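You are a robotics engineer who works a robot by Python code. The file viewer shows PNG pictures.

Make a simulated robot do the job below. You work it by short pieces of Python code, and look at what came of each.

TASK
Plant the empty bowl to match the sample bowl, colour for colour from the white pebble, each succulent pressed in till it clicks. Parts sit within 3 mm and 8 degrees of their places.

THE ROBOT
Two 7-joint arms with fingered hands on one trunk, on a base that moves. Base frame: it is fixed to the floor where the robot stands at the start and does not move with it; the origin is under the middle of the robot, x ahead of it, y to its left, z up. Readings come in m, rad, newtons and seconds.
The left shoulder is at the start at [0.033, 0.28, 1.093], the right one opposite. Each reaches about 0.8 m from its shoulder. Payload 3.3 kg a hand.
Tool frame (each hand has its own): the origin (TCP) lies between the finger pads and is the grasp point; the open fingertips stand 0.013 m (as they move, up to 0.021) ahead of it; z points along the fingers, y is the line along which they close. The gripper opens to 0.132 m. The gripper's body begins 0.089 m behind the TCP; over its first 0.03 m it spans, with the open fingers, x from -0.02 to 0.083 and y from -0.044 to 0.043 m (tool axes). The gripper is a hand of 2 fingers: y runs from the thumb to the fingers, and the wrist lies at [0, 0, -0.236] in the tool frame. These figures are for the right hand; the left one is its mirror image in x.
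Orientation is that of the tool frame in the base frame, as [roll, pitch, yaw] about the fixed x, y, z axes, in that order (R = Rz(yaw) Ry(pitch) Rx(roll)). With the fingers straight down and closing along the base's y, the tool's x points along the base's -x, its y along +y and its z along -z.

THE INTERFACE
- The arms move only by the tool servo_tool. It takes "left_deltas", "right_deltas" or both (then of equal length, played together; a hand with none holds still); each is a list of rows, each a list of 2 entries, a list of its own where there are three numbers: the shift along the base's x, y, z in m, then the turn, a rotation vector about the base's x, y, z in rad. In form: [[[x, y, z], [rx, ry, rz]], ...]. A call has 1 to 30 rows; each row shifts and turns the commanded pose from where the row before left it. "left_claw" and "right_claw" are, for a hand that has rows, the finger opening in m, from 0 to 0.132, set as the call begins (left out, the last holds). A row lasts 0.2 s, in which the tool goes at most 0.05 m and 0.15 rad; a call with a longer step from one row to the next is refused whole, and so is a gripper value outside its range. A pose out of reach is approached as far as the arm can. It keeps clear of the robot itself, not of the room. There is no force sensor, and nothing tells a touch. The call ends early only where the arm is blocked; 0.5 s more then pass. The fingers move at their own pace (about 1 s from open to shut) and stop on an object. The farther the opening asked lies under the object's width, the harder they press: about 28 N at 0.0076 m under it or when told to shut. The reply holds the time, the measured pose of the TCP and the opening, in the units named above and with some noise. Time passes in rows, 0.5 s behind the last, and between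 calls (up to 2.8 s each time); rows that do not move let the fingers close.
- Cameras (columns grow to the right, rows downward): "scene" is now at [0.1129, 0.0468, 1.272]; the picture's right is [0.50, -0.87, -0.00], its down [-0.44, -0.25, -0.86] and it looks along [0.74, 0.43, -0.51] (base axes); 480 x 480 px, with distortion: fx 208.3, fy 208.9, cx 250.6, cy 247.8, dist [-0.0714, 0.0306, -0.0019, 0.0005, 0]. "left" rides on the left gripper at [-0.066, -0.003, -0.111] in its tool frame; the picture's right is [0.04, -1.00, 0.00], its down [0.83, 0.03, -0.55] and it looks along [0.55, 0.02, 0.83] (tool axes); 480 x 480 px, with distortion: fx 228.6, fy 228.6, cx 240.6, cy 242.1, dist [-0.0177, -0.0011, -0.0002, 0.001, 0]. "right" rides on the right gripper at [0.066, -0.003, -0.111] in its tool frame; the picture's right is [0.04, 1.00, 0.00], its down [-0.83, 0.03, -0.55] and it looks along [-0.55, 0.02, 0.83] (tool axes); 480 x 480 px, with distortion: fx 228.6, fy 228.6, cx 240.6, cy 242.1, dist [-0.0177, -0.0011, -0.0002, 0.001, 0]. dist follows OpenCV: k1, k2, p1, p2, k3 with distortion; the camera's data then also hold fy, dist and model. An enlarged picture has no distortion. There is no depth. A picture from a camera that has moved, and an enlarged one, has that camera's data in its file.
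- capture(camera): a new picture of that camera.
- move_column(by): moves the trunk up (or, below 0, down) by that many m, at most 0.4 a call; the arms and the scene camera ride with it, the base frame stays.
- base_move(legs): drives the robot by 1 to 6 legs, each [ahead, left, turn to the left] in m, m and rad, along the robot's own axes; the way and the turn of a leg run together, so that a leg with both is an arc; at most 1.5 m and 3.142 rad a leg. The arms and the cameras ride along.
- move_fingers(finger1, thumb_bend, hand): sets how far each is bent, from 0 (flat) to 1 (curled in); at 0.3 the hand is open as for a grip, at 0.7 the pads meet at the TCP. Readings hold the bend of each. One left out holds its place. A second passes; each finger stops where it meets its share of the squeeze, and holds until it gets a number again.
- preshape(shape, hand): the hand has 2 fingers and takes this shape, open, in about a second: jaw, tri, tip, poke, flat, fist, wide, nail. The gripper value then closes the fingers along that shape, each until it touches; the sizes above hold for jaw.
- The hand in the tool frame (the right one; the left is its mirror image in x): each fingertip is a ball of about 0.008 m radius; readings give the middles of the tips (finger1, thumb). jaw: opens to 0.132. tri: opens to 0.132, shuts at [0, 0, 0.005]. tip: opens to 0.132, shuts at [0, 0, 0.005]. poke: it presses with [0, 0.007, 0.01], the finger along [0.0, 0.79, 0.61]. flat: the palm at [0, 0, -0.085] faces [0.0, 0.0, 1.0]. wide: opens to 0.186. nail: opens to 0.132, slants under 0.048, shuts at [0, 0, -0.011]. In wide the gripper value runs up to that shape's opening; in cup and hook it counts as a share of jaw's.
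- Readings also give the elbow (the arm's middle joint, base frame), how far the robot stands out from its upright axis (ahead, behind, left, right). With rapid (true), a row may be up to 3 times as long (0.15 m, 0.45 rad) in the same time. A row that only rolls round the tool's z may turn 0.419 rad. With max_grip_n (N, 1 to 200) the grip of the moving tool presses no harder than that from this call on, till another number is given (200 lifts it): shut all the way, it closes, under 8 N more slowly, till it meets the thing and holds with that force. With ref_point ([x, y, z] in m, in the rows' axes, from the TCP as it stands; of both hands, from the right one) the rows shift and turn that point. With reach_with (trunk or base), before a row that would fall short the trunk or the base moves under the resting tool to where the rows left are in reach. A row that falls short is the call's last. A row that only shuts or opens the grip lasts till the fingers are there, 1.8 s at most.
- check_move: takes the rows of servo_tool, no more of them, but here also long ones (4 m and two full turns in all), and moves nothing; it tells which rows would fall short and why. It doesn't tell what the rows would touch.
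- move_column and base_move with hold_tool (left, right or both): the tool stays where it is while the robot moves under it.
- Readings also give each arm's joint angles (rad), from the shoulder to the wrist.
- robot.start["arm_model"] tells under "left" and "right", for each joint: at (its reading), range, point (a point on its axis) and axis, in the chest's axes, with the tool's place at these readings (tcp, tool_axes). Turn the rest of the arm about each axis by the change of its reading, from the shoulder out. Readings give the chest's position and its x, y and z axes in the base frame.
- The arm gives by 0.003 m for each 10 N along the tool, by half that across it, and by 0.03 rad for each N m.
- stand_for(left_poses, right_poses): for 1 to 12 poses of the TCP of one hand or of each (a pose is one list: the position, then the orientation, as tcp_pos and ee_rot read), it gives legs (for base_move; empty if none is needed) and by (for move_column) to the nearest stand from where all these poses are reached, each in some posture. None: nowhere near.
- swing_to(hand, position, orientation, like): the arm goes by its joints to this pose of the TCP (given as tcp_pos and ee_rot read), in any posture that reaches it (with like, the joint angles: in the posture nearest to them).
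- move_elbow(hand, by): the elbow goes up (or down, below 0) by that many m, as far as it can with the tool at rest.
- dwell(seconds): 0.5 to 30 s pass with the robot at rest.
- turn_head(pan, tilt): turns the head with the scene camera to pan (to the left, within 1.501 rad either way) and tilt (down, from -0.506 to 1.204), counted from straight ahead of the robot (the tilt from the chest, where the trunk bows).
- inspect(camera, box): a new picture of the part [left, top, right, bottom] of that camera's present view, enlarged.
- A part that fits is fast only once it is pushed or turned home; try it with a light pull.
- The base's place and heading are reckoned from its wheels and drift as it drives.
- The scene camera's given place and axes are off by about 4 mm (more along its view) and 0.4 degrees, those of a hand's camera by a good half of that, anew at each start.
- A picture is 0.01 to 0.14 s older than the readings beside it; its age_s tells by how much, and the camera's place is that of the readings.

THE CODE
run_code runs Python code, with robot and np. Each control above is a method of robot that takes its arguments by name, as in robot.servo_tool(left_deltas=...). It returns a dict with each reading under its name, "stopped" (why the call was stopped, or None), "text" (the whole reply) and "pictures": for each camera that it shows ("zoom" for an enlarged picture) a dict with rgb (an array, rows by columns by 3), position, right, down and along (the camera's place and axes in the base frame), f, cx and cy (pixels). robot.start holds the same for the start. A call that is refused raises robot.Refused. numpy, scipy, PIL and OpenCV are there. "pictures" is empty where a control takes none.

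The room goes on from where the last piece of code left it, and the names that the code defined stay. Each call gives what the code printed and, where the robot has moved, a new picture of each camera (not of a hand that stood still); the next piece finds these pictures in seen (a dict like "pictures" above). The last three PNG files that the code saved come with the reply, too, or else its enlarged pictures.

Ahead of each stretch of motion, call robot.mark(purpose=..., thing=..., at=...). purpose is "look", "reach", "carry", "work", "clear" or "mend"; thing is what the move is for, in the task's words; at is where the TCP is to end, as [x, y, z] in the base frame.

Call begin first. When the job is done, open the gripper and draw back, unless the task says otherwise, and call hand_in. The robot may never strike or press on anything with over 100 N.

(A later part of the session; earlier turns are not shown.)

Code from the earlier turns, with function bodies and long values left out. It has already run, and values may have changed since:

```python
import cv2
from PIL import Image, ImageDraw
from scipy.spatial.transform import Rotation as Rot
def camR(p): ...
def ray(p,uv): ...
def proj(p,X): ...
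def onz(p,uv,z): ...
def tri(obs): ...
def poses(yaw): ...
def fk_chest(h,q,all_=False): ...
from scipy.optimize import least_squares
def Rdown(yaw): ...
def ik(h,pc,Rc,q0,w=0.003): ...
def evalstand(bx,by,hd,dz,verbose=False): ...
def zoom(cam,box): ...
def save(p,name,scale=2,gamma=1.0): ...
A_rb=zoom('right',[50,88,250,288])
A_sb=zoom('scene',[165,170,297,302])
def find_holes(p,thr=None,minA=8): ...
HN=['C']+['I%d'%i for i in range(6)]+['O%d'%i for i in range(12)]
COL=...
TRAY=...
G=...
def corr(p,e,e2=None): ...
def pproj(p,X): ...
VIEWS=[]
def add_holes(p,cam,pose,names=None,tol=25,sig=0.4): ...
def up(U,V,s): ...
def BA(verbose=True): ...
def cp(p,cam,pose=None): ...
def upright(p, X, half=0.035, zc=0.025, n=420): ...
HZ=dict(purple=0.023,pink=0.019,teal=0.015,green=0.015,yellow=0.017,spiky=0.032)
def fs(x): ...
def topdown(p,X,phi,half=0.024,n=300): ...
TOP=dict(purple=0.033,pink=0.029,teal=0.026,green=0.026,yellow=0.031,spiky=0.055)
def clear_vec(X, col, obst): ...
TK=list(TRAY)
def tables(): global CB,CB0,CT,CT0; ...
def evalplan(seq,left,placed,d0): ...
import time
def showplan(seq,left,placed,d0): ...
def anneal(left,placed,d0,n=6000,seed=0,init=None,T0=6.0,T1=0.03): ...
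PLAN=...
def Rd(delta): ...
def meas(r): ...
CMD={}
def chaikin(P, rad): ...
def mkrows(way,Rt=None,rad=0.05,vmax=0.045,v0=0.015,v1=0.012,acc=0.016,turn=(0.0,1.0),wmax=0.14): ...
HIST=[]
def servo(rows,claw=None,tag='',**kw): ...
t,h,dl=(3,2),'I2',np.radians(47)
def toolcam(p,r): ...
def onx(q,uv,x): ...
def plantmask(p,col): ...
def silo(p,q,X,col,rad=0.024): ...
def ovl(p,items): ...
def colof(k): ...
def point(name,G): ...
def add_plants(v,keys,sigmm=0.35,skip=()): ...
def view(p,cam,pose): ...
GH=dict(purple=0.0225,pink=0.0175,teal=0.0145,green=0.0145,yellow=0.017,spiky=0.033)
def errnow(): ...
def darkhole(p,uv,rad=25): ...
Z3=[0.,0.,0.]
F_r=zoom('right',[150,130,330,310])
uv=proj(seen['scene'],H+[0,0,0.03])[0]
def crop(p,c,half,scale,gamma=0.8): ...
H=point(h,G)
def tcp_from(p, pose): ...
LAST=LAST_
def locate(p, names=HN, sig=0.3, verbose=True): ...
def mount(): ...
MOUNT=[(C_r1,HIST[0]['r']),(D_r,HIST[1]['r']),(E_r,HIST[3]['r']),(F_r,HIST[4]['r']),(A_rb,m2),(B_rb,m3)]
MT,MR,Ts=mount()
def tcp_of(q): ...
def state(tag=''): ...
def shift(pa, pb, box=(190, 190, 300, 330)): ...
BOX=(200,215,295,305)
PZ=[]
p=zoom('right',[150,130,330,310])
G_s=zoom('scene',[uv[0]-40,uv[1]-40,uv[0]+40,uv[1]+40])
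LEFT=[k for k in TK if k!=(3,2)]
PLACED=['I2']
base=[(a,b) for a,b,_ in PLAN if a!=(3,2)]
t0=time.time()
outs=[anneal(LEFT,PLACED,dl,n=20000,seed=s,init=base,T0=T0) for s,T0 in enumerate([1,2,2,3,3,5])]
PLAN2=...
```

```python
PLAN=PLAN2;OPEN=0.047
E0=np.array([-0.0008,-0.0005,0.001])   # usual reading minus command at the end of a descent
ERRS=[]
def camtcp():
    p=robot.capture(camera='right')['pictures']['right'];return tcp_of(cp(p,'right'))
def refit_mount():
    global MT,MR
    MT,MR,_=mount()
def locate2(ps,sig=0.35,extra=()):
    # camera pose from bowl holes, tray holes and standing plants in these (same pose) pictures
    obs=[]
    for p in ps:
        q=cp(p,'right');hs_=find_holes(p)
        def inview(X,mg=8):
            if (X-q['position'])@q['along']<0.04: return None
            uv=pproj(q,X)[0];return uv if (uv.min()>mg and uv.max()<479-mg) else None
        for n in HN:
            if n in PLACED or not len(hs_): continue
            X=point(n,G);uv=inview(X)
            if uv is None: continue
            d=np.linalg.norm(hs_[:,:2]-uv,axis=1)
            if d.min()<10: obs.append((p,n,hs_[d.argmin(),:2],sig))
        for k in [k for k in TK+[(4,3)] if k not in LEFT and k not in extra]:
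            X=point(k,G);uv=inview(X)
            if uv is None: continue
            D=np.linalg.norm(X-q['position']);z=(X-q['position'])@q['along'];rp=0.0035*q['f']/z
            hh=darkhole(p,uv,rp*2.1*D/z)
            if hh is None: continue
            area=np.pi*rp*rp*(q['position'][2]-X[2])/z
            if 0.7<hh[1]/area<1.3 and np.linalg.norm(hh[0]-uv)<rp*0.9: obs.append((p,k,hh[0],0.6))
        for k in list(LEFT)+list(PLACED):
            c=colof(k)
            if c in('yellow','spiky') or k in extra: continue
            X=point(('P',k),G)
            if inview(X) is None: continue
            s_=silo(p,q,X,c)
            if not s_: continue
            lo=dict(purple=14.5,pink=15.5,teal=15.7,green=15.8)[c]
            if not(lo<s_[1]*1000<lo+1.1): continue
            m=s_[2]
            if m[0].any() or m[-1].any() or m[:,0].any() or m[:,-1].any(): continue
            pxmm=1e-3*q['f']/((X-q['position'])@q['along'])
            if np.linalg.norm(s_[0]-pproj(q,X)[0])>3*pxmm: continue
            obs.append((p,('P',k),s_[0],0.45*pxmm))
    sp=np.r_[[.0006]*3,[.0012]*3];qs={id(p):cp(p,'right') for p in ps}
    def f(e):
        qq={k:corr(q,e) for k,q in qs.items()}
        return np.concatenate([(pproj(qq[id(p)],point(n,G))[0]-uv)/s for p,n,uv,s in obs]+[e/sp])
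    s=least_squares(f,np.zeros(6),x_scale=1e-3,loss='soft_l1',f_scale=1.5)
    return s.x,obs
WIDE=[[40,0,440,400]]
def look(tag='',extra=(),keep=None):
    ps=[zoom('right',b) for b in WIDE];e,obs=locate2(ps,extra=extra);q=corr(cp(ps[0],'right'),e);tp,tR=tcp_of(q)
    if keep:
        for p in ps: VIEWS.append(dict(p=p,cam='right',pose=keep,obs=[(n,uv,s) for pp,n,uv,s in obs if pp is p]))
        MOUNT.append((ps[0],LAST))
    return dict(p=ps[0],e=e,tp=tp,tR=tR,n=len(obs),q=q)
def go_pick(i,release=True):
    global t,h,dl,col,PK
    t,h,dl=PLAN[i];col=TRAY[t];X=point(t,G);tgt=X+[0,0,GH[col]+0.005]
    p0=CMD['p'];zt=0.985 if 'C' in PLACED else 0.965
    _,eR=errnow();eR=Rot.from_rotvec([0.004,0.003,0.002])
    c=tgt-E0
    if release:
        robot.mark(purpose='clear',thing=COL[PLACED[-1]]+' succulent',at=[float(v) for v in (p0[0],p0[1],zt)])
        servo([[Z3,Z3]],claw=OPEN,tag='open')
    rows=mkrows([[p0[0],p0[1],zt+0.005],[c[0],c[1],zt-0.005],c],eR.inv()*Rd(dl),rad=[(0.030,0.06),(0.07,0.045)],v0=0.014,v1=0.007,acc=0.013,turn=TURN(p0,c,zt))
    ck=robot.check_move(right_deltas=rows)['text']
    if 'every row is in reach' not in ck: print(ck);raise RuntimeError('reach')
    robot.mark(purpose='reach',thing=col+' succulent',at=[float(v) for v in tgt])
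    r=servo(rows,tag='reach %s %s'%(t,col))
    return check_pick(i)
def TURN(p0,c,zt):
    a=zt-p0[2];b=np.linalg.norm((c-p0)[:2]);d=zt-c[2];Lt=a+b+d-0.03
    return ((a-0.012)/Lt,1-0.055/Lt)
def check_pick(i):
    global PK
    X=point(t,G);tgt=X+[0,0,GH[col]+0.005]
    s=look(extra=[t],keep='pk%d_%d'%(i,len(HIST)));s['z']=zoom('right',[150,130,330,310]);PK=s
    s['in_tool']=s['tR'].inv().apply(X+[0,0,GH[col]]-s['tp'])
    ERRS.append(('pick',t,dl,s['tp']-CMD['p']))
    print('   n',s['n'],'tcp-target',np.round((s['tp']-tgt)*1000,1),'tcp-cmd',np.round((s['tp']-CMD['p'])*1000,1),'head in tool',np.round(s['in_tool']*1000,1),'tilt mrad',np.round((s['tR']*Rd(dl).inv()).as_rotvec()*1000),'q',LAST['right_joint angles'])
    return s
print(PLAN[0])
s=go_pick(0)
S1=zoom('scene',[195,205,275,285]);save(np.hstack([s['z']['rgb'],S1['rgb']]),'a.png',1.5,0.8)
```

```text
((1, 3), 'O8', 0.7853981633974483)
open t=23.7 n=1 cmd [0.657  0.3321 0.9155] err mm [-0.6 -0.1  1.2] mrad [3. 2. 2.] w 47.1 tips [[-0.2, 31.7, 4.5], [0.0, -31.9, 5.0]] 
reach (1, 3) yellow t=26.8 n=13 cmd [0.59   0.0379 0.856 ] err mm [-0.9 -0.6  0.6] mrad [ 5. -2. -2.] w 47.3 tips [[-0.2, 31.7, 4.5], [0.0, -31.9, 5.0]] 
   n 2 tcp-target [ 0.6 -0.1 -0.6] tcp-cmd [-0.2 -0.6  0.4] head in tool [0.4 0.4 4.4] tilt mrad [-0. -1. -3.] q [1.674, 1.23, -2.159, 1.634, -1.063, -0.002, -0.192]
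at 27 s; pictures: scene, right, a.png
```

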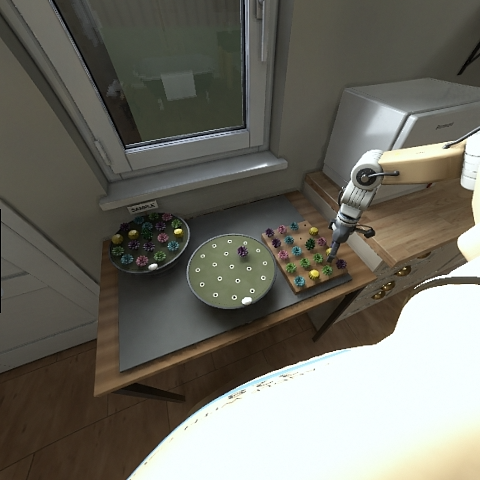

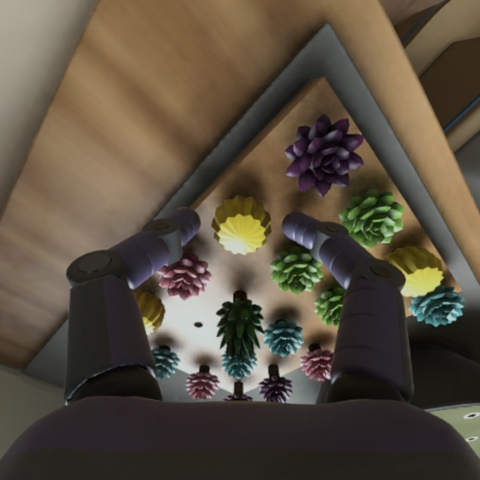

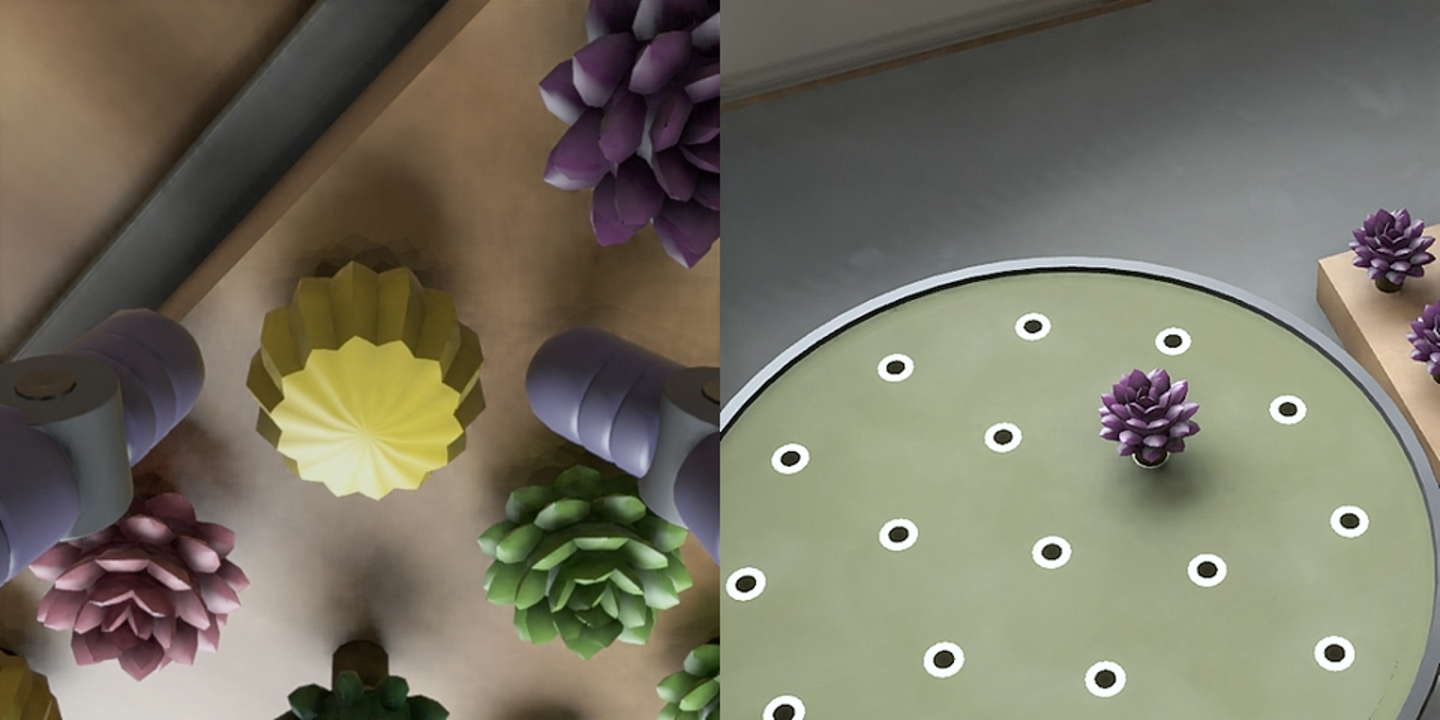

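```python
PEG=0.022
def scene_zoom(X,half=40):
    uv=proj(robot.capture(camera='scene')['pictures']['scene'],X)[0]
    return zoom('scene',[uv[0]-half,uv[1]-half,uv[0]+half,uv[1]+half])
def locate_scene(p):
    hs_=find_holes(p);q=cp(p,'scene');obs=[]
    for n in HN:
        if n in PLACED or not len(hs_): continue
        uv=pproj(q,point(n,G))[0];d=np.linalg.norm(hs_[:,:2]-uv,axis=1)
        if d.min()<8: obs.append((point(n,G),hs_[d.argmin(),:2],0.3))
    for n in PLACED:
        if COL[n] in('yellow','spiky'): continue
        X=point(('P',n),G);s_=silo(p,q,X,COL[n]);lo=dict(purple=14.5,pink=15.4,teal=15.6,green=15.7)[COL[n]]
        if s_ and lo<s_[1]*1000<lo+1.1 and np.linalg.norm(s_[0]-pproj(q,X)[0])<5: obs.append((X,s_[0],1.2))
    if not obs: return q
    Xs=np.array([o[0] for o in obs]);U=np.array([o[1] for o in obs]);W=np.array([o[2] for o in obs])[:,None];sp=np.r_[[.0006]*3,[.0012]*3]
    s=least_squares(lambda e:np.r_[((pproj(corr(q,e),Xs)-U)/W).ravel(),e/sp],np.zeros(6),x_scale=1e-3,loss='soft_l1',f_scale=2)
    return corr(q,s.x)
q=locate_scene(S1);X=point(('P','I2'),G);s_=silo(S1,q,X,'purple');print('I2 head offset at model height mm',(onz(q,s_[0],X[2])-X)*1000)
E1=np.array([-0.001,-0.0006,0.002]);HOV=0.010
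def go_carry(i):
    global H
    H=point(h,G);z0=-PK['in_tool'][2]*-1+GH[col]     # stem foot below the TCP
    pegtool=np.array([PK['in_tool'][0],0.0008,0])
    tgt=H+[0,0,z0+PEG+HOV]-PK['tR'].apply(pegtool);c=tgt-E1;p0=CMD['p']
    zt=G['bz']+(TOP['spiky'] if 'C' in PLACED else TOP['purple'])+0.012+z0+PEG
    rows=[[Z3,Z3]]+mkrows([[p0[0],p0[1],zt+0.002],[c[0],c[1],zt+0.002],c],None,rad=[(0.06,0.06),(0.035,0.025)],v0=0.010,v1=0.008,acc=0.014)
    ck=robot.check_move(right_deltas=rows)['text']
    if 'every row is in reach' not in ck: print(ck);raise RuntimeError('reach')
    robot.mark(purpose='carry',thing=col+' succulent',at=[float(v) for v in H+[0,0,z0]])
    r=servo(rows,claw=0.0,max_grip_n=20,tag='carry %s'%h);LEFT.remove(t)
    return check_hover(i)
TB=(205,200,285,290)
def check_hover(i):
    global HV
    s=look(keep='hv%d_%d'%(i,len(HIST)));s['z']=zoom('right',[150,130,330,310]);HV=s
    sh=shift(PK['z'],s['z'],(200,215,290,305));s['sh']=sh
    qt=s['z'];mmpx=0.133/qt['f']
    ft=np.array(LAST['right_fingertips'])
    hx=PK['in_tool'][0]-sh[1]*mmpx*0.5;hy=PK['in_tool'][1]+sh[0]*mmpx
    s['z0']=PK['in_tool'][2]+GH[col]
    s['pegtool']=np.array([hx,hy,s['z0']+PEG-0.005])
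    s['peg']=s['tp']+s['tR'].apply(s['pegtool'])
    ERRS.append(('hover',h,dl,s['tp']-CMD['p']))
    print('   n',s['n'],'shift px',sh,'peg in tool',np.round(s['pegtool']*1000,1),'tips mid y',round(ft[:,1].mean()*1000,1),'peg end-hole',np.round((s['peg']-H)*1000,1),'tcp-cmd',np.round((s['tp']-CMD['p'])*1000,1))
    S=scene_zoom(H+[0,0,0.02]);qs=locate_scene(S);s['S']=S;s['qs']=qs
    c=pproj(qs,H+[0,0,0.02])[0];im,g=crop(S,c,70,4);s['g']=g
    for X,cl in [(s['peg'],(255,0,0)),(s['peg']-[0,0,0.0055],(255,0,0)),(H,(0,255,255))]:
        u=(pproj(qs,X)[0]-c+70)*4;cv2.circle(im,(int(round(u[0])),int(round(u[1]))),2,cl,-1)
    a=cv2.resize((255*(PK['z']['rgb']/255.)**0.8).astype(np.uint8)[100:380,100:380],(560,560),interpolation=cv2.INTER_CUBIC)
    b=cv2.resize((255*(s['z']['rgb']/255.)**0.8).astype(np.uint8)[100:380,100:380],(560,560),interpolation=cv2.INTER_CUBIC)
    qz=corr(cp(s['z'],'right'),s['e'])
    for X,cl in [(s['peg'],(255,0,0)),(H,(0,255,255))]:
        u=(pproj(qz,X)[0]-100+0.25)*2;cv2.circle(b,(int(round(u[0])),int(round(u[1]))),2,cl,-1)
    Image.fromarray(np.hstack([a,b,im])).save('a.png')
    return s
s=go_carry(0)
```

```text
I2 head offset at model height mm [-0.0274  0.4461  0.    ]
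carry O8 t=32.0 n=17 cmd [0.652  0.4781 0.94  ] err mm [-0.2  0.4  1.5] mrad [ 4. -2. -2.] w 29.7 tips [[0.0, 22.0, 5.3], [0.6, -20.7, 4.1]] 
   n 9 shift px [3.67 5.65 0.75] peg in tool [-0.3  1.2 38.4] tips mid y 0.6 peg end-hole [ 1.1  1.5 13.9] tcp-cmd [-0.1  0.2  0.9]
at 32 s; pictures: scene, right, a.png
```

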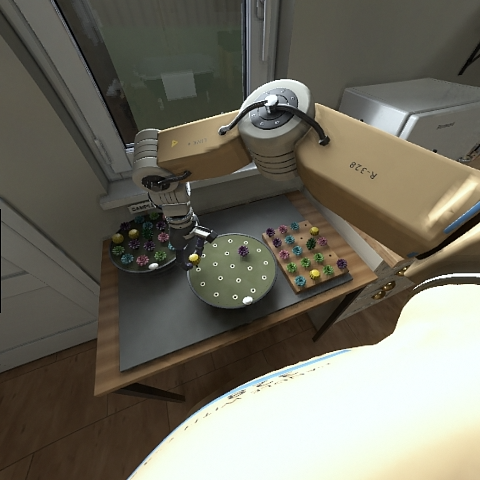

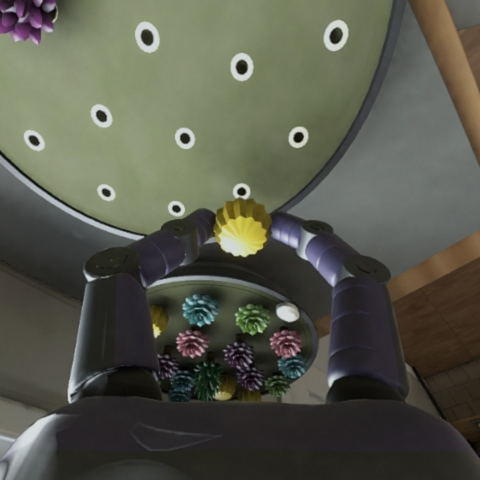

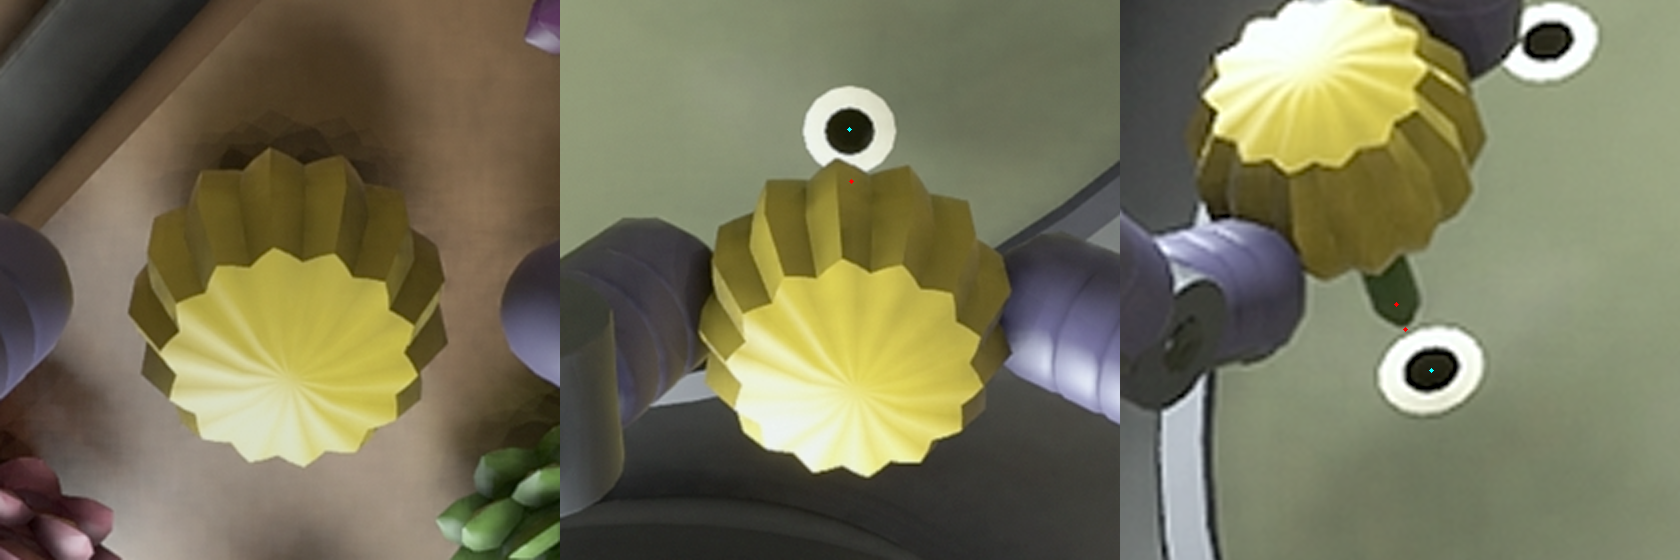

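```python
OVER=0.0065;SEAT=0.0014
RES={}
def go_press(i,adj=(0,0)):
    global PR
    s=HV;off=(H-s['peg'])[:2]+np.array(adj);foot=s['tp'][2]-s['z0']-H[2]+SEAT     # way down to the seat
    tip=s['peg'][2]-H[2]-0.0055
    zs=[min(0.005,max(tip-0.004,0.001)),tip+0.004,0.5*(tip+0.004+foot-0.003),foot-0.003,foot+0.0025,foot+OVER]
    dz=-np.diff(np.r_[0,zs]);rows=[[[float(off[0]) if k==0 else 0.,float(off[1]) if k==0 else 0.,float(d)],Z3] for k,d in enumerate(dz)]
    seat=s['tp'][2]-foot
    robot.mark(purpose='work',thing=col+' succulent',at=[float(s['tp'][0]+off[0]),float(s['tp'][1]+off[1]),float(seat)])
    servo(rows,tag='press %s'%h)
    a=look(extra=[h]);a['z']=zoom('right',[150,130,330,310]);a['sh']=shift(s['z'],a['z'],(200,215,290,305));PR=a
    a['plant']=a['tp'][2]+a['sh'][1]/2300-seat;a['seat']=seat
    print('   n',a['n'],'tcp above seat %.1f  give %.1f  plant above seat %.1f'%((a['tp'][2]-seat)*1000,(a['tp'][2]-CMD['p'][2])*1000,a['plant']*1000),'shift',a['sh'],'foot-hole xy',np.round((a['tp']+a['tR'].apply(s['pegtool'])-H)[:2]*1000,1))
    return a
def go_pull(i):
    global PL
    a=PR;neutral=a['seat']+a['plant'];d=neutral+0.0018-CMD['p'][2]
    servo([[[0,0,float(d*0.6)],Z3],[[0,0,float(d*0.4)],Z3]],tag='pull %s'%h)
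    b=look(extra=[h]);b['z']=zoom('right',[150,130,330,310]);b['sh']=shift(HV['z'],b['z'],(200,215,290,305));PL=b
    b['plant']=b['tp'][2]+b['sh'][1]/2300-a['seat']
    print('   n',b['n'],'tcp above neutral %.1f  tcp-cmd %.1f  plant rose %.1f'%((b['tp'][2]-neutral)*1000,(b['tp'][2]-CMD['p'][2])*1000,(b['plant']-a['plant'])*1000),'shift',b['sh'])
    RES[h]=(a['plant'],b['plant']-a['plant'],b['tp'][2]-CMD['p'][2],b['sh'][1])
    S=scene_zoom(H+[0,0,0.02]);qs=locate_scene(S);im,_=crop(S,pproj(qs,H+[0,0,0.02])[0],100,2.4)
    Image.fromarray(np.hstack([a['z']['rgb'],b['z']['rgb'],im])).save('b.png')
    return b
a=go_press(0)
if abs(a['plant'])<0.002: b=go_pull(0)
```

```text
press O8 t=33.5 n=6 cmd [0.6509 0.4766 0.9012] err mm [-0.8  0.7  6.4] mrad [ 8. -5. -1.] w 29.8 tips [[-0.3, 21.4, 3.8], [0.6, -20.7, 4.1]] 
   n 7 tcp above seat -1.1  give 6.3  plant above seat 0.1 shift [-0.77  2.78  0.97] foot-hole xy [-0.  -0.1]
pull O8 t=34.0 n=2 cmd [0.6509 0.4766 0.9105] err mm [-0.7  0.7 -1.7] mrad [ 3. -1. -1.] w 29.7 tips [[-0.1, 21.5, 4.7], [0.6, -20.7, 4.1]] 
   n 7 tcp above neutral 0.2  tcp-cmd -1.6  plant rose -0.1 shift [-1.   -0.7   0.97]
at 34 s; pictures: scene, right, b.png
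```

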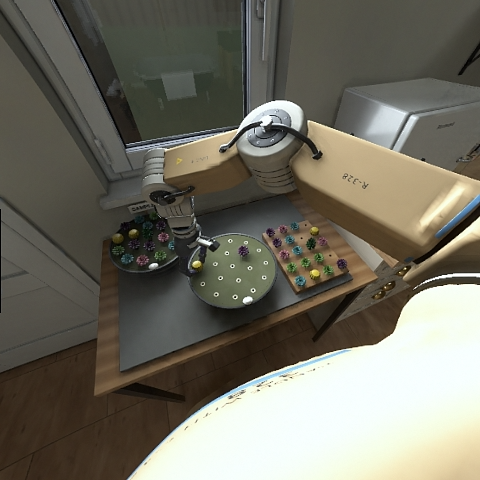

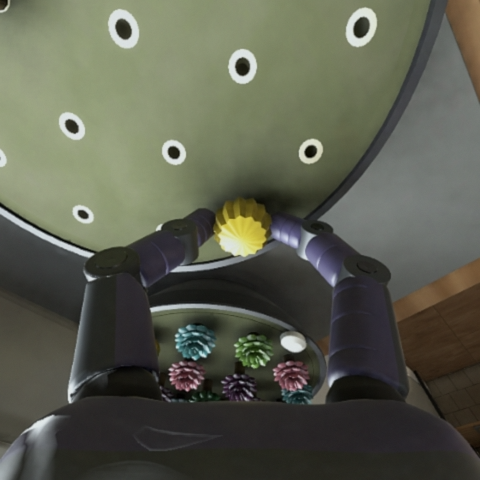

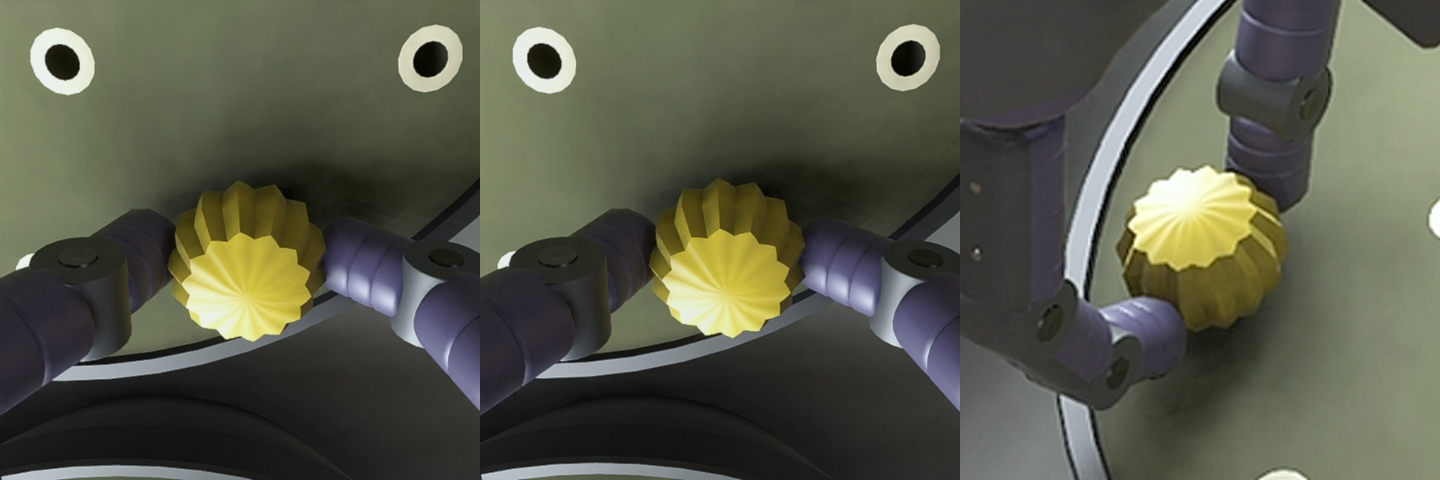

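```python
def go_pick(i,release=True):
    global t,h,dl,col,PK
    p0=CMD['p'].copy();zt=0.985 if 'C' in PLACED else 0.965
    if release:
        robot.mark(purpose='clear',thing=col+' succulent',at=[float(v) for v in meas(LAST)[0]])
        servo([[Z3,Z3]],claw=OPEN,tag='open');PLACED.append(h)
        o=look(extra=[h]);print('   hand rose on release %.1f mm'%((o['tp'][2]-PL['tp'][2])*1000))
    t,h,dl=PLAN[i];col=TRAY[t];X=point(t,G);tgt=X+[0,0,GH[col]+0.005]
    eR=Rot.from_rotvec([0.004,0.0,0.0]);c=tgt-E0
    rows=mkrows([[p0[0],p0[1],zt+0.005],[c[0],c[1],zt-0.005],c],eR.inv()*Rd(dl),rad=[(0.030,0.06),(0.07,0.045)],v0=0.014,v1=0.007,acc=0.013,turn=TURN(p0,c,zt))
    ck=robot.check_move(right_deltas=rows)['text']
    if 'every row is in reach' not in ck: print(ck);raise RuntimeError('reach')
    robot.mark(purpose='reach',thing=col+' succulent',at=[float(v) for v in tgt])
    r=servo(rows,tag='reach %s %s'%(t,col))
    return check_pick(i)
E0=np.array([-0.0004,-0.0005,0.0007]);E1=np.array([-0.0004,0,0.0012])
def pick_ok(s): 
    e=s['in_tool']*1000;return abs(e[0])<2.0 and abs(e[1])<2.5 and abs(e[2]-5)<2.5
s=go_pick(1)
if pick_ok(s): s=go_carry(1)
```

```text
open t=35.0 n=1 cmd [0.6509 0.4766 0.9105] err mm [-0.9  0.6  1.8] mrad [ 4. -2. -2.] w 47.0 tips [[0.8, 31.1, 4.8], [0.5, -31.9, 3.6]] 
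   hand rose on release 2.6 mm
reach (0, 2) green t=39.2 n=15 cmd [0.5336 0.088  0.8538] err mm [-1.3 -1.3  1.6] mrad [ 1.  1. -2.] w 47.0 tips [[0.8, 31.1, 4.8], [0.5, -31.9, 3.6]] 
   n 2 tcp-target [-0.3 -1.2 -1.6] tcp-cmd [-0.7 -1.7 -0.9] head in tool [-1.1  0.5  3.4] tilt mrad [-3.  2. -3.] q [1.688, 1.285, -2.171, 1.99, -1.098, -0.171, -0.017]
carry O3 t=42.8 n=12 cmd [0.6577 0.2797 0.9373] err mm [-1.1  1.5  0.4] mrad [ 1.  1. -2.] w 28.9 tips [[0.2, 22.0, 5.0], [0.3, -21.9, 3.7]] 
   n 12 shift px [1.15 2.89 0.94] peg in tool [-1.4  0.8 34.9] tips mid y 0.0 peg end-hole [-0.2  1.5 14. ] tcp-cmd [-0.8  1.4  0.2]
at 43 s; pictures: scene, right, a.png
```

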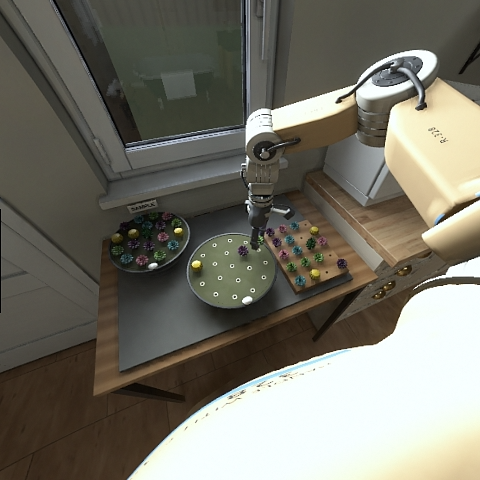

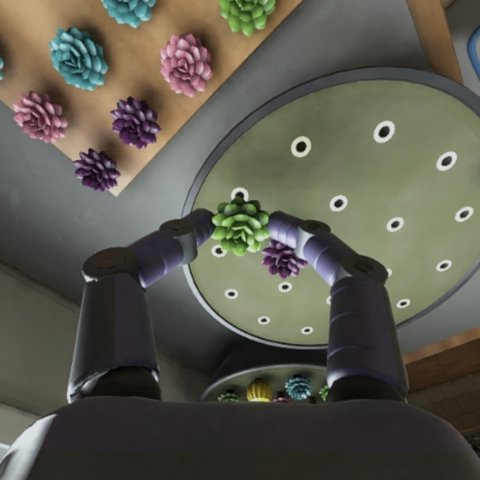

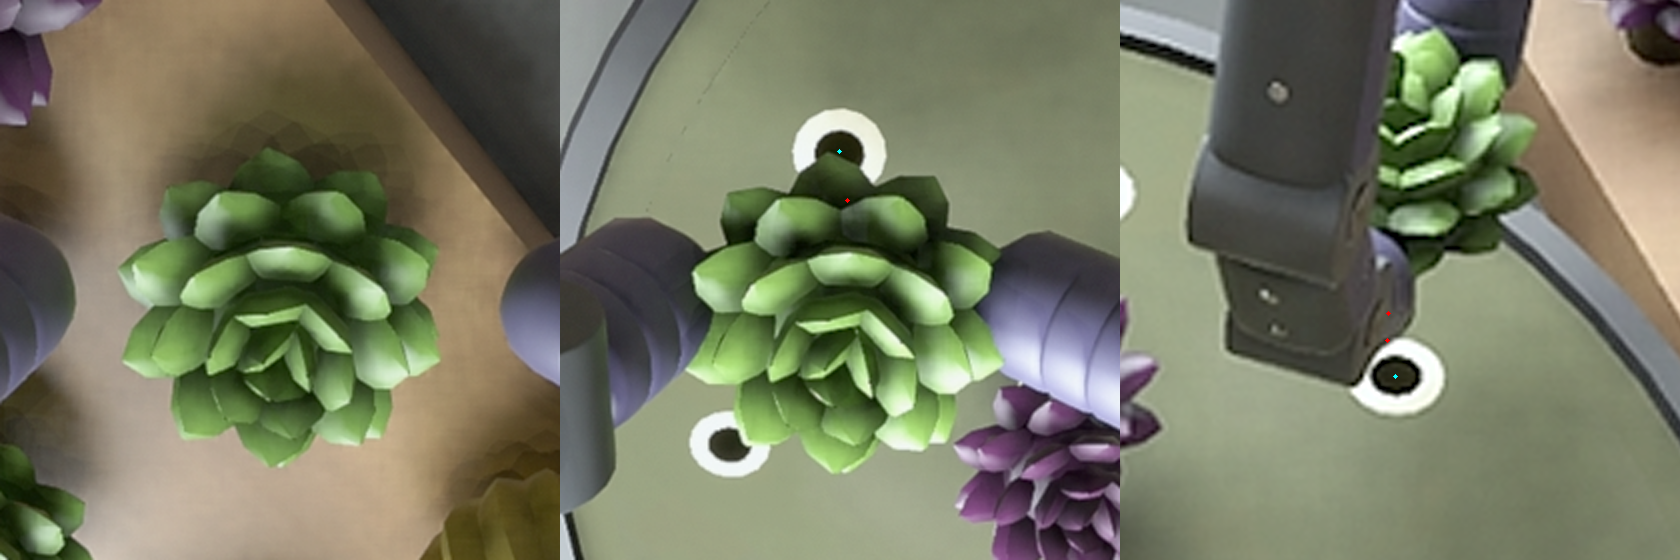

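```python
def ringprofile(p,q,ang,z):
    rr=np.arange(0.112,0.136,0.0001);X=np.c_[G['bx']+rr*np.cos(ang),G['by']+rr*np.sin(ang),np.full(len(rr),G['bz']+z)]
    uv=pproj(q,X).astype(np.float32);return cv2.remap(p['rgb'],uv[:,0][None],uv[:,1][None],cv2.INTER_LINEAR)[0]
q=cp(A_sb,'scene','A');q2=cp(A_rb,'right','A')
rows_=[]
for z in (0,0.002,0.004):
    im=np.hstack([np.array([ringprofile(p,qq,a_,z) for a_ in np.linspace(0,2*np.pi,360)]) for p,qq in ((A_sb,q),(A_rb,q2))])
    rows_.append(im)
im=np.hstack(rows_).copy()
for k in range(6):
    for r_ in (120,125,130): im[::6,k*240+(r_-112)*10]=(255,0,0)
save(im,'a.png',1.2,0.7)
```

```text
at 43 s; pictures: a.png
```

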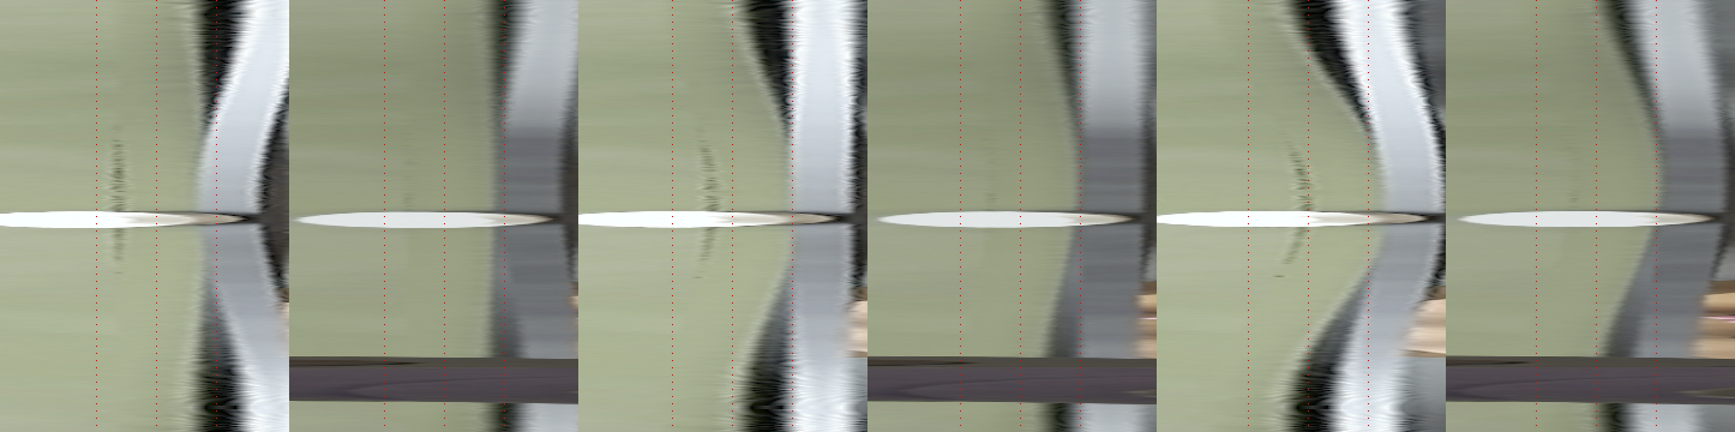

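```python
a=go_press(1)
if abs(a['plant'])<0.002: b=go_pull(1)
def tables2():
    tables()
    for a_ in TK: CT0[a_]=clear_vec(point(a_,G),TRAY[a_],[(point('C',G)[:2],0.135,G['bz']+0.002)])
ENV=[(0,0.023,0.009),(0,0.0315,0.009),(0.010,0.0375,0.011),(0.020,0.0435,0.012),(0.036,0.0485,0.0125),(0.052,0.053,0.013)]
tables2()
rest=[(a_,b_) for a_,b_,_ in PLAN[2:]]
_=showplan(rest,LEFT,PLACED+[h],dl)
```

```text
press O3 t=44.3 n=6 cmd [0.6579 0.2782 0.8984] err mm [-1.2  0.8  6.9] mrad [ 2. -4. -3.] w 29.3 tips [[0.2, 22.0, 5.0], [0.3, -21.9, 3.7]] 
   n 12 tcp above seat 0.0  give 6.8  plant above seat 1.2 shift [1.05 2.72 0.97] foot-hole xy [-0.1  0.3]
pull O3 t=45.1 n=2 cmd [0.6579 0.2782 0.9082] err mm [-1.4 -0.5  1.8] mrad [ 2. -2. -3.] w 28.9 tips [[0.2, 22.0, 5.0], [0.3, -21.9, 3.7]] 
   n 12 tcp above neutral 3.5  tcp-cmd 1.7  plant rose 3.3 shift [ 2.13 -0.4   0.96]
(4, 2) O1 teal 85 19.7
(3, 3) O2 yellow 0 19.9
(2, 0) I1 pink 50 5.9
(3, 1) I3 teal 50 7.7
(1, 1) O0 green 135 7.8
(2, 1) O10 teal 90 23.2
(2, 3) O11 pink 70 11.8
(1, 0) O9 green 35 14.0
(3, 0) I0 purple -15 6.8
(1, 2) O5 green -5 20.1
(0, 0) O6 teal 60 16.7
(4, 0) I5 purple 105 7.2
(0, 1) I4 yellow 135 7.3
(4, 1) O4 pink 20 5.9
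(2, 2) C spiky 0 3.7
(0, 3) O7 purple -10 8.0
at 45 s; pictures: scene, right, b.png
```

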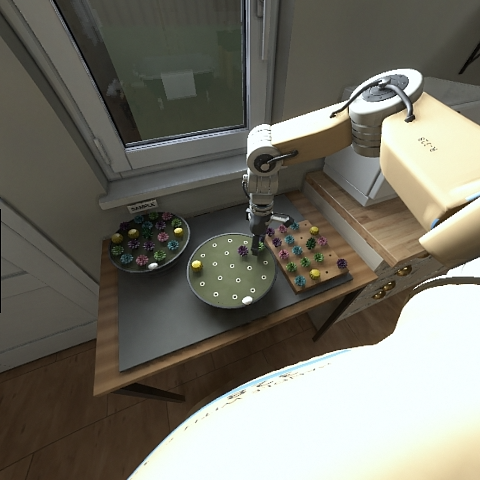

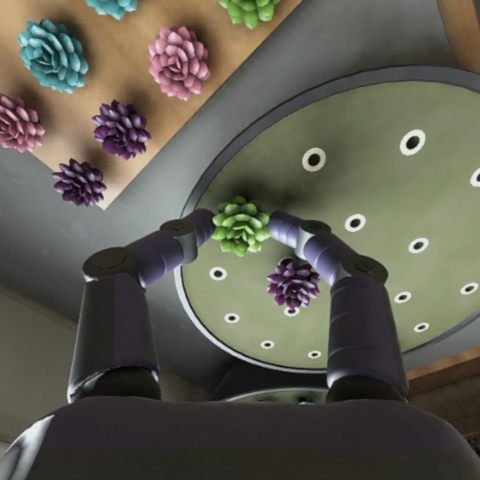

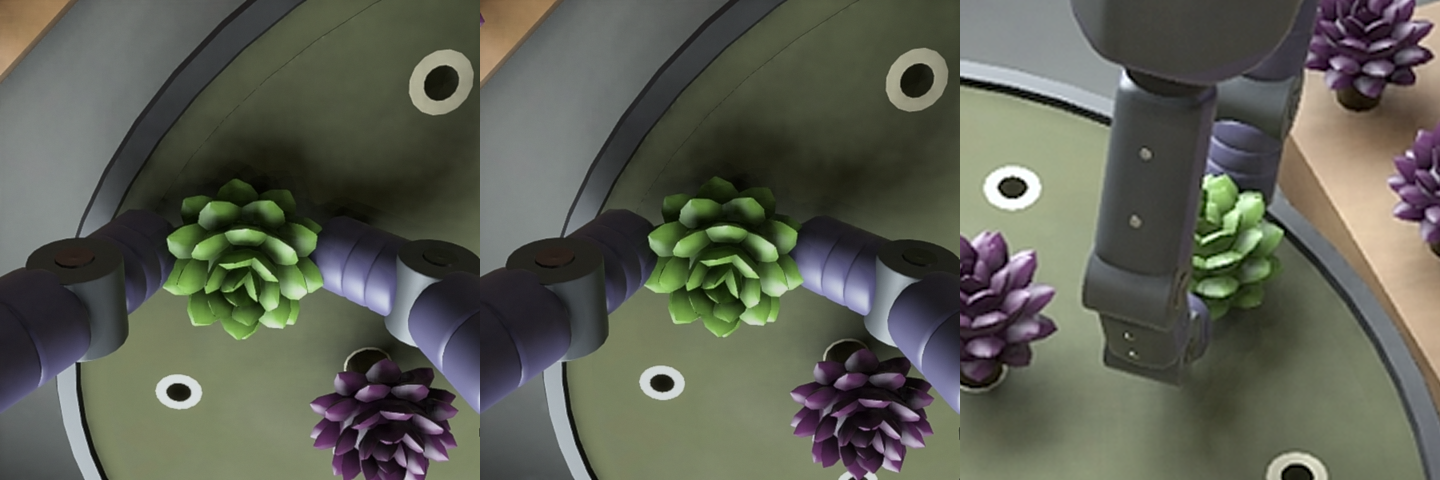

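```python
p=PK['p'];q=PK['q'];it=[]
for k in TRAY:
    if TRAY[k] in('yellow','spiky') or k not in LEFT+[t]: continue
    X=point(('P',k),G)
    if (X-q['position'])@q['along']<0.04: continue
    s_=silo(p,q,X,TRAY[k])
    if s_: it.append((s_[0],s_[2]));print(k,TRAY[k],np.round((onz(q,s_[0],X[2])-X)[:2]*1000,1),round(s_[1]*1000,1))
print('e',PK['e']*1000,[o[0] for v in VIEWS if v['p'] is p for o in v['obs']])
save(ovl(p,it),'a.png',2)
print('raw camera tcp',tcp_of(cp(p,'right'))[0],'fitted',PK['tp'],'reading',[x['r']['right_tcp_pos'] for x in HIST if x['tag'].startswith('reach (0, 2)')])
for nm,s_ in (('hover',HV),('press',PR),('pull',PL)): print(nm,np.round(s_['e']*1000,1),s_['tp']-H,tcp_of(cp(s_['p'],'right'))[0]-H)
MT_,MR_,Ts=mount();print(np.round(Ts*1000,1),MT_*1000,MT*1000)
```

```text
(0, 0) teal [ 3.  -2.6] 14.2
(0, 2) green [-0.2 -1.1] 16.3
(0, 3) purple [-0.4  0. ] 15.7
(1, 0) green [0.7 1.2] 16.2
(1, 1) green [-0.3 -1.6] 15.6
(1, 2) green [0.1 2.3] 14.2
(2, 0) pink [ 0.3 -1.1] 14.4
(2, 1) teal [ 0.2 -1. ] 14.8
(3, 1) teal [-12.2   5.3] 5.8
(4, 2) teal [ 8.1 -3.8] 11.7
e [ 0.1579 -0.3881  1.2117  0.5544  0.0787 -0.1639] [(1, 3), ('P', (1, 0))]
raw camera tcp [0.5328 0.086  0.8542] fitted [0.5328 0.0864 0.8529] reading [[0.5323, 0.0867, 0.8554]]
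hover [ 0.3  0.2 -0.2 -0.1  0.1  0.2] [-0.0005  0.0001  0.0489] [-0.0002 -0.0002  0.0486]
press [ 0.3 -0.1 -0.3 -1.   0.5 -0.6] [-0.0005 -0.0012  0.0165] [-0.0001 -0.0013  0.0162]
pull [ 0.5  0.3  0.2 -1.   0.8  0.1] [-0.0004 -0.002   0.0212] [-0.0003 -0.0027  0.0212]
[[ -0.5  -8.1 127.8]
 [ -1.7  -7.2 127.5]
 [  0.7  -7.2 127.4]
 [ -0.6  -7.3 126.5]
 [ -0.3  -8.4 128.6]
 [  0.1  -8.1 126. ]
 [  0.8  -9.  126.4]
 [  1.   -7.5 127. ]
 [  0.4  -6.9 126.4]
 [  0.3  -7.5 126.9]] [  0.0241  -7.7258 127.0576] [ -0.3725  -7.728  127.3061]
at 45 s; pictures: a.png
```

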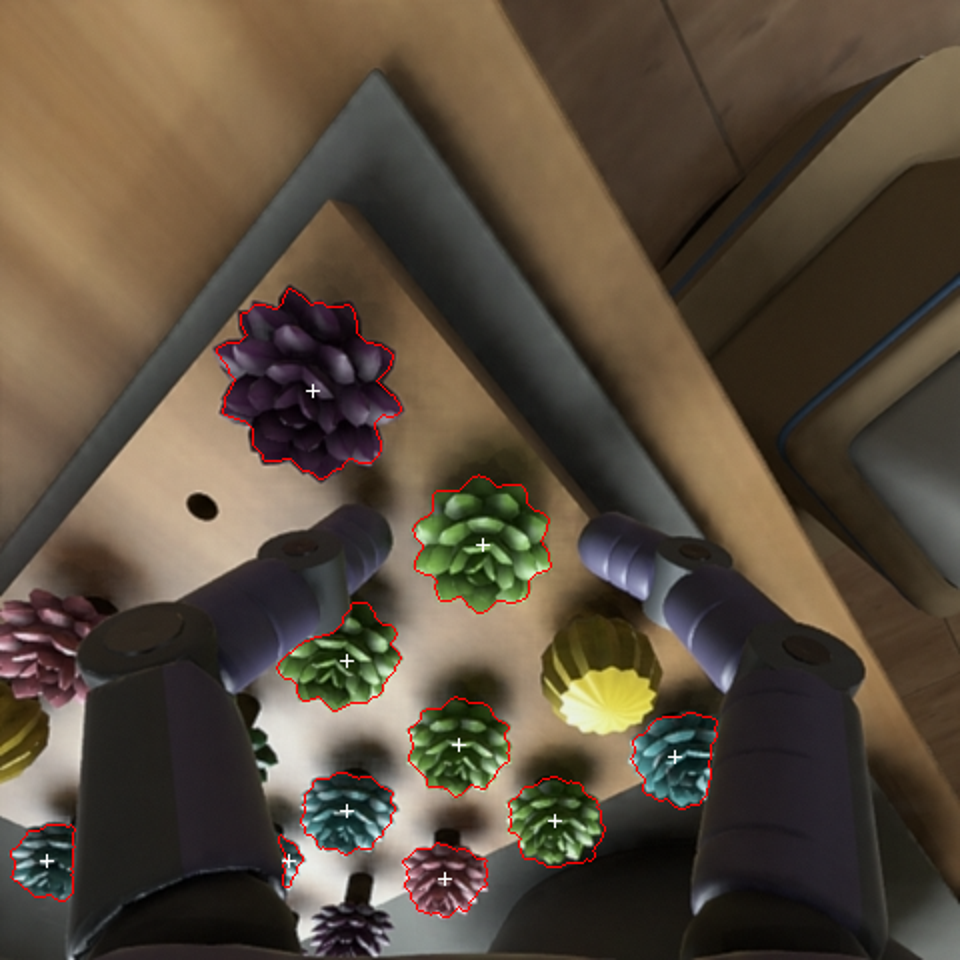

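```python
MT,MR=MT_,MR_
for v in VIEWS:
    if v['p'] is PK['p']: v['obs']=[o for o in v['obs'] if o[0]!=('P',(1,0))]
PULL=0.0005
def go_pull(i,pull=None):
    global PL
    a=PR;neutral=a['seat']+a['plant'];d=neutral+(pull if pull is not None else PULL)-CMD['p'][2]
    servo([[[0,0,float(d*0.6)],Z3],[[0,0,float(d*0.4)],Z3]],tag='pull %s'%h)
    b=look(extra=[h]);b['z']=zoom('right',[150,130,330,310]);b['sh']=shift(HV['z'],b['z'],(200,215,290,305));PL=b
    b['plant']=b['tp'][2]+b['sh'][1]/2300-a['seat'];b['rose']=b['plant']-a['plant']
    print('   n',b['n'],'tcp above neutral %.1f  tcp-cmd %.1f  plant rose %.1f'%((b['tp'][2]-neutral)*1000,(b['tp'][2]-CMD['p'][2])*1000,b['rose']*1000),'shift',b['sh'])
    RES[h]=(a['plant'],b['rose'],b['tp'][2]-CMD['p'][2],b['sh'][1])
    S=scene_zoom(H+[0,0,0.02]);qs=locate_scene(S);im,_=crop(S,pproj(qs,H+[0,0,0.02])[0],100,2.4)
    Image.fromarray(np.hstack([a['z']['rgb'],b['z']['rgb'],im])).save('b.png')
    return b
def repress(i,over=0.0078):
    global PR
    seat=PR['seat']+PR['plant'];z=CMD['p'][2]
    e=(PL['tp']+PL['tR'].apply(HV['pegtool'])-H)[:2]
    robot.mark(purpose='mend',thing=col+' succulent',at=[float(PL['tp'][0]),float(PL['tp'][1]),float(seat)])
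    zs=np.array([z,seat+0.012,seat+0.024,seat+0.024,seat+0.016,seat+0.008,seat+0.002,seat-0.004,seat-over])
    rows=[[[float(-e[0]*0.5) if k==1 else 0.,float(-e[1]*0.5) if k==1 else 0.,float(d)],Z3] for k,d in enumerate(np.diff(zs))]
    servo(rows,tag='repress %s'%h)
    a=look(extra=[h]);a['z']=zoom('right',[150,130,330,310]);a['sh']=shift(HV['z'],a['z'],(200,215,290,305));PR=a
    a['plant']=a['tp'][2]+a['sh'][1]/2300-seat;a['seat']=seat
    print('   n',a['n'],'tcp above seat %.1f  give %.1f  plant above seat %.1f'%((a['tp'][2]-seat)*1000,(a['tp'][2]-CMD['p'][2])*1000,a['plant']*1000),'shift',a['sh'],'foot-hole xy',np.round((a['tp']+a['tR'].apply(HV['pegtool'])-H)[:2]*1000,1))
    return a
a=repress(1)
if abs(a['plant'])<0.002: b=go_pull(1,0.0002)
```

```text
repress O3 t=46.9 n=8 cmd [0.6579 0.2784 0.8986] err mm [-0.4  1.   5.8] mrad [ 1. -4. -3.] w 29.4 tips [[0.2, 22.0, 5.0], [0.3, -21.9, 3.7]] 
   n 12 tcp above seat -1.1  give 6.7  plant above seat 0.1 shift [2.22 2.9  0.97] foot-hole xy [-0.2  0.3]
pull O3 t=47.7 n=2 cmd [0.6579 0.2784 0.9067] err mm [-0.8  1.3 -0.4] mrad [ 1.  0. -3.] w 28.9 tips [[0.2, 22.0, 5.0], [0.3, -21.9, 3.7]] 
   n 12 tcp above neutral -0.0  tcp-cmd -0.2  plant rose 0.2 shift [2.44 0.42 0.95]
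at 48 s; pictures: scene, right, b.png
```

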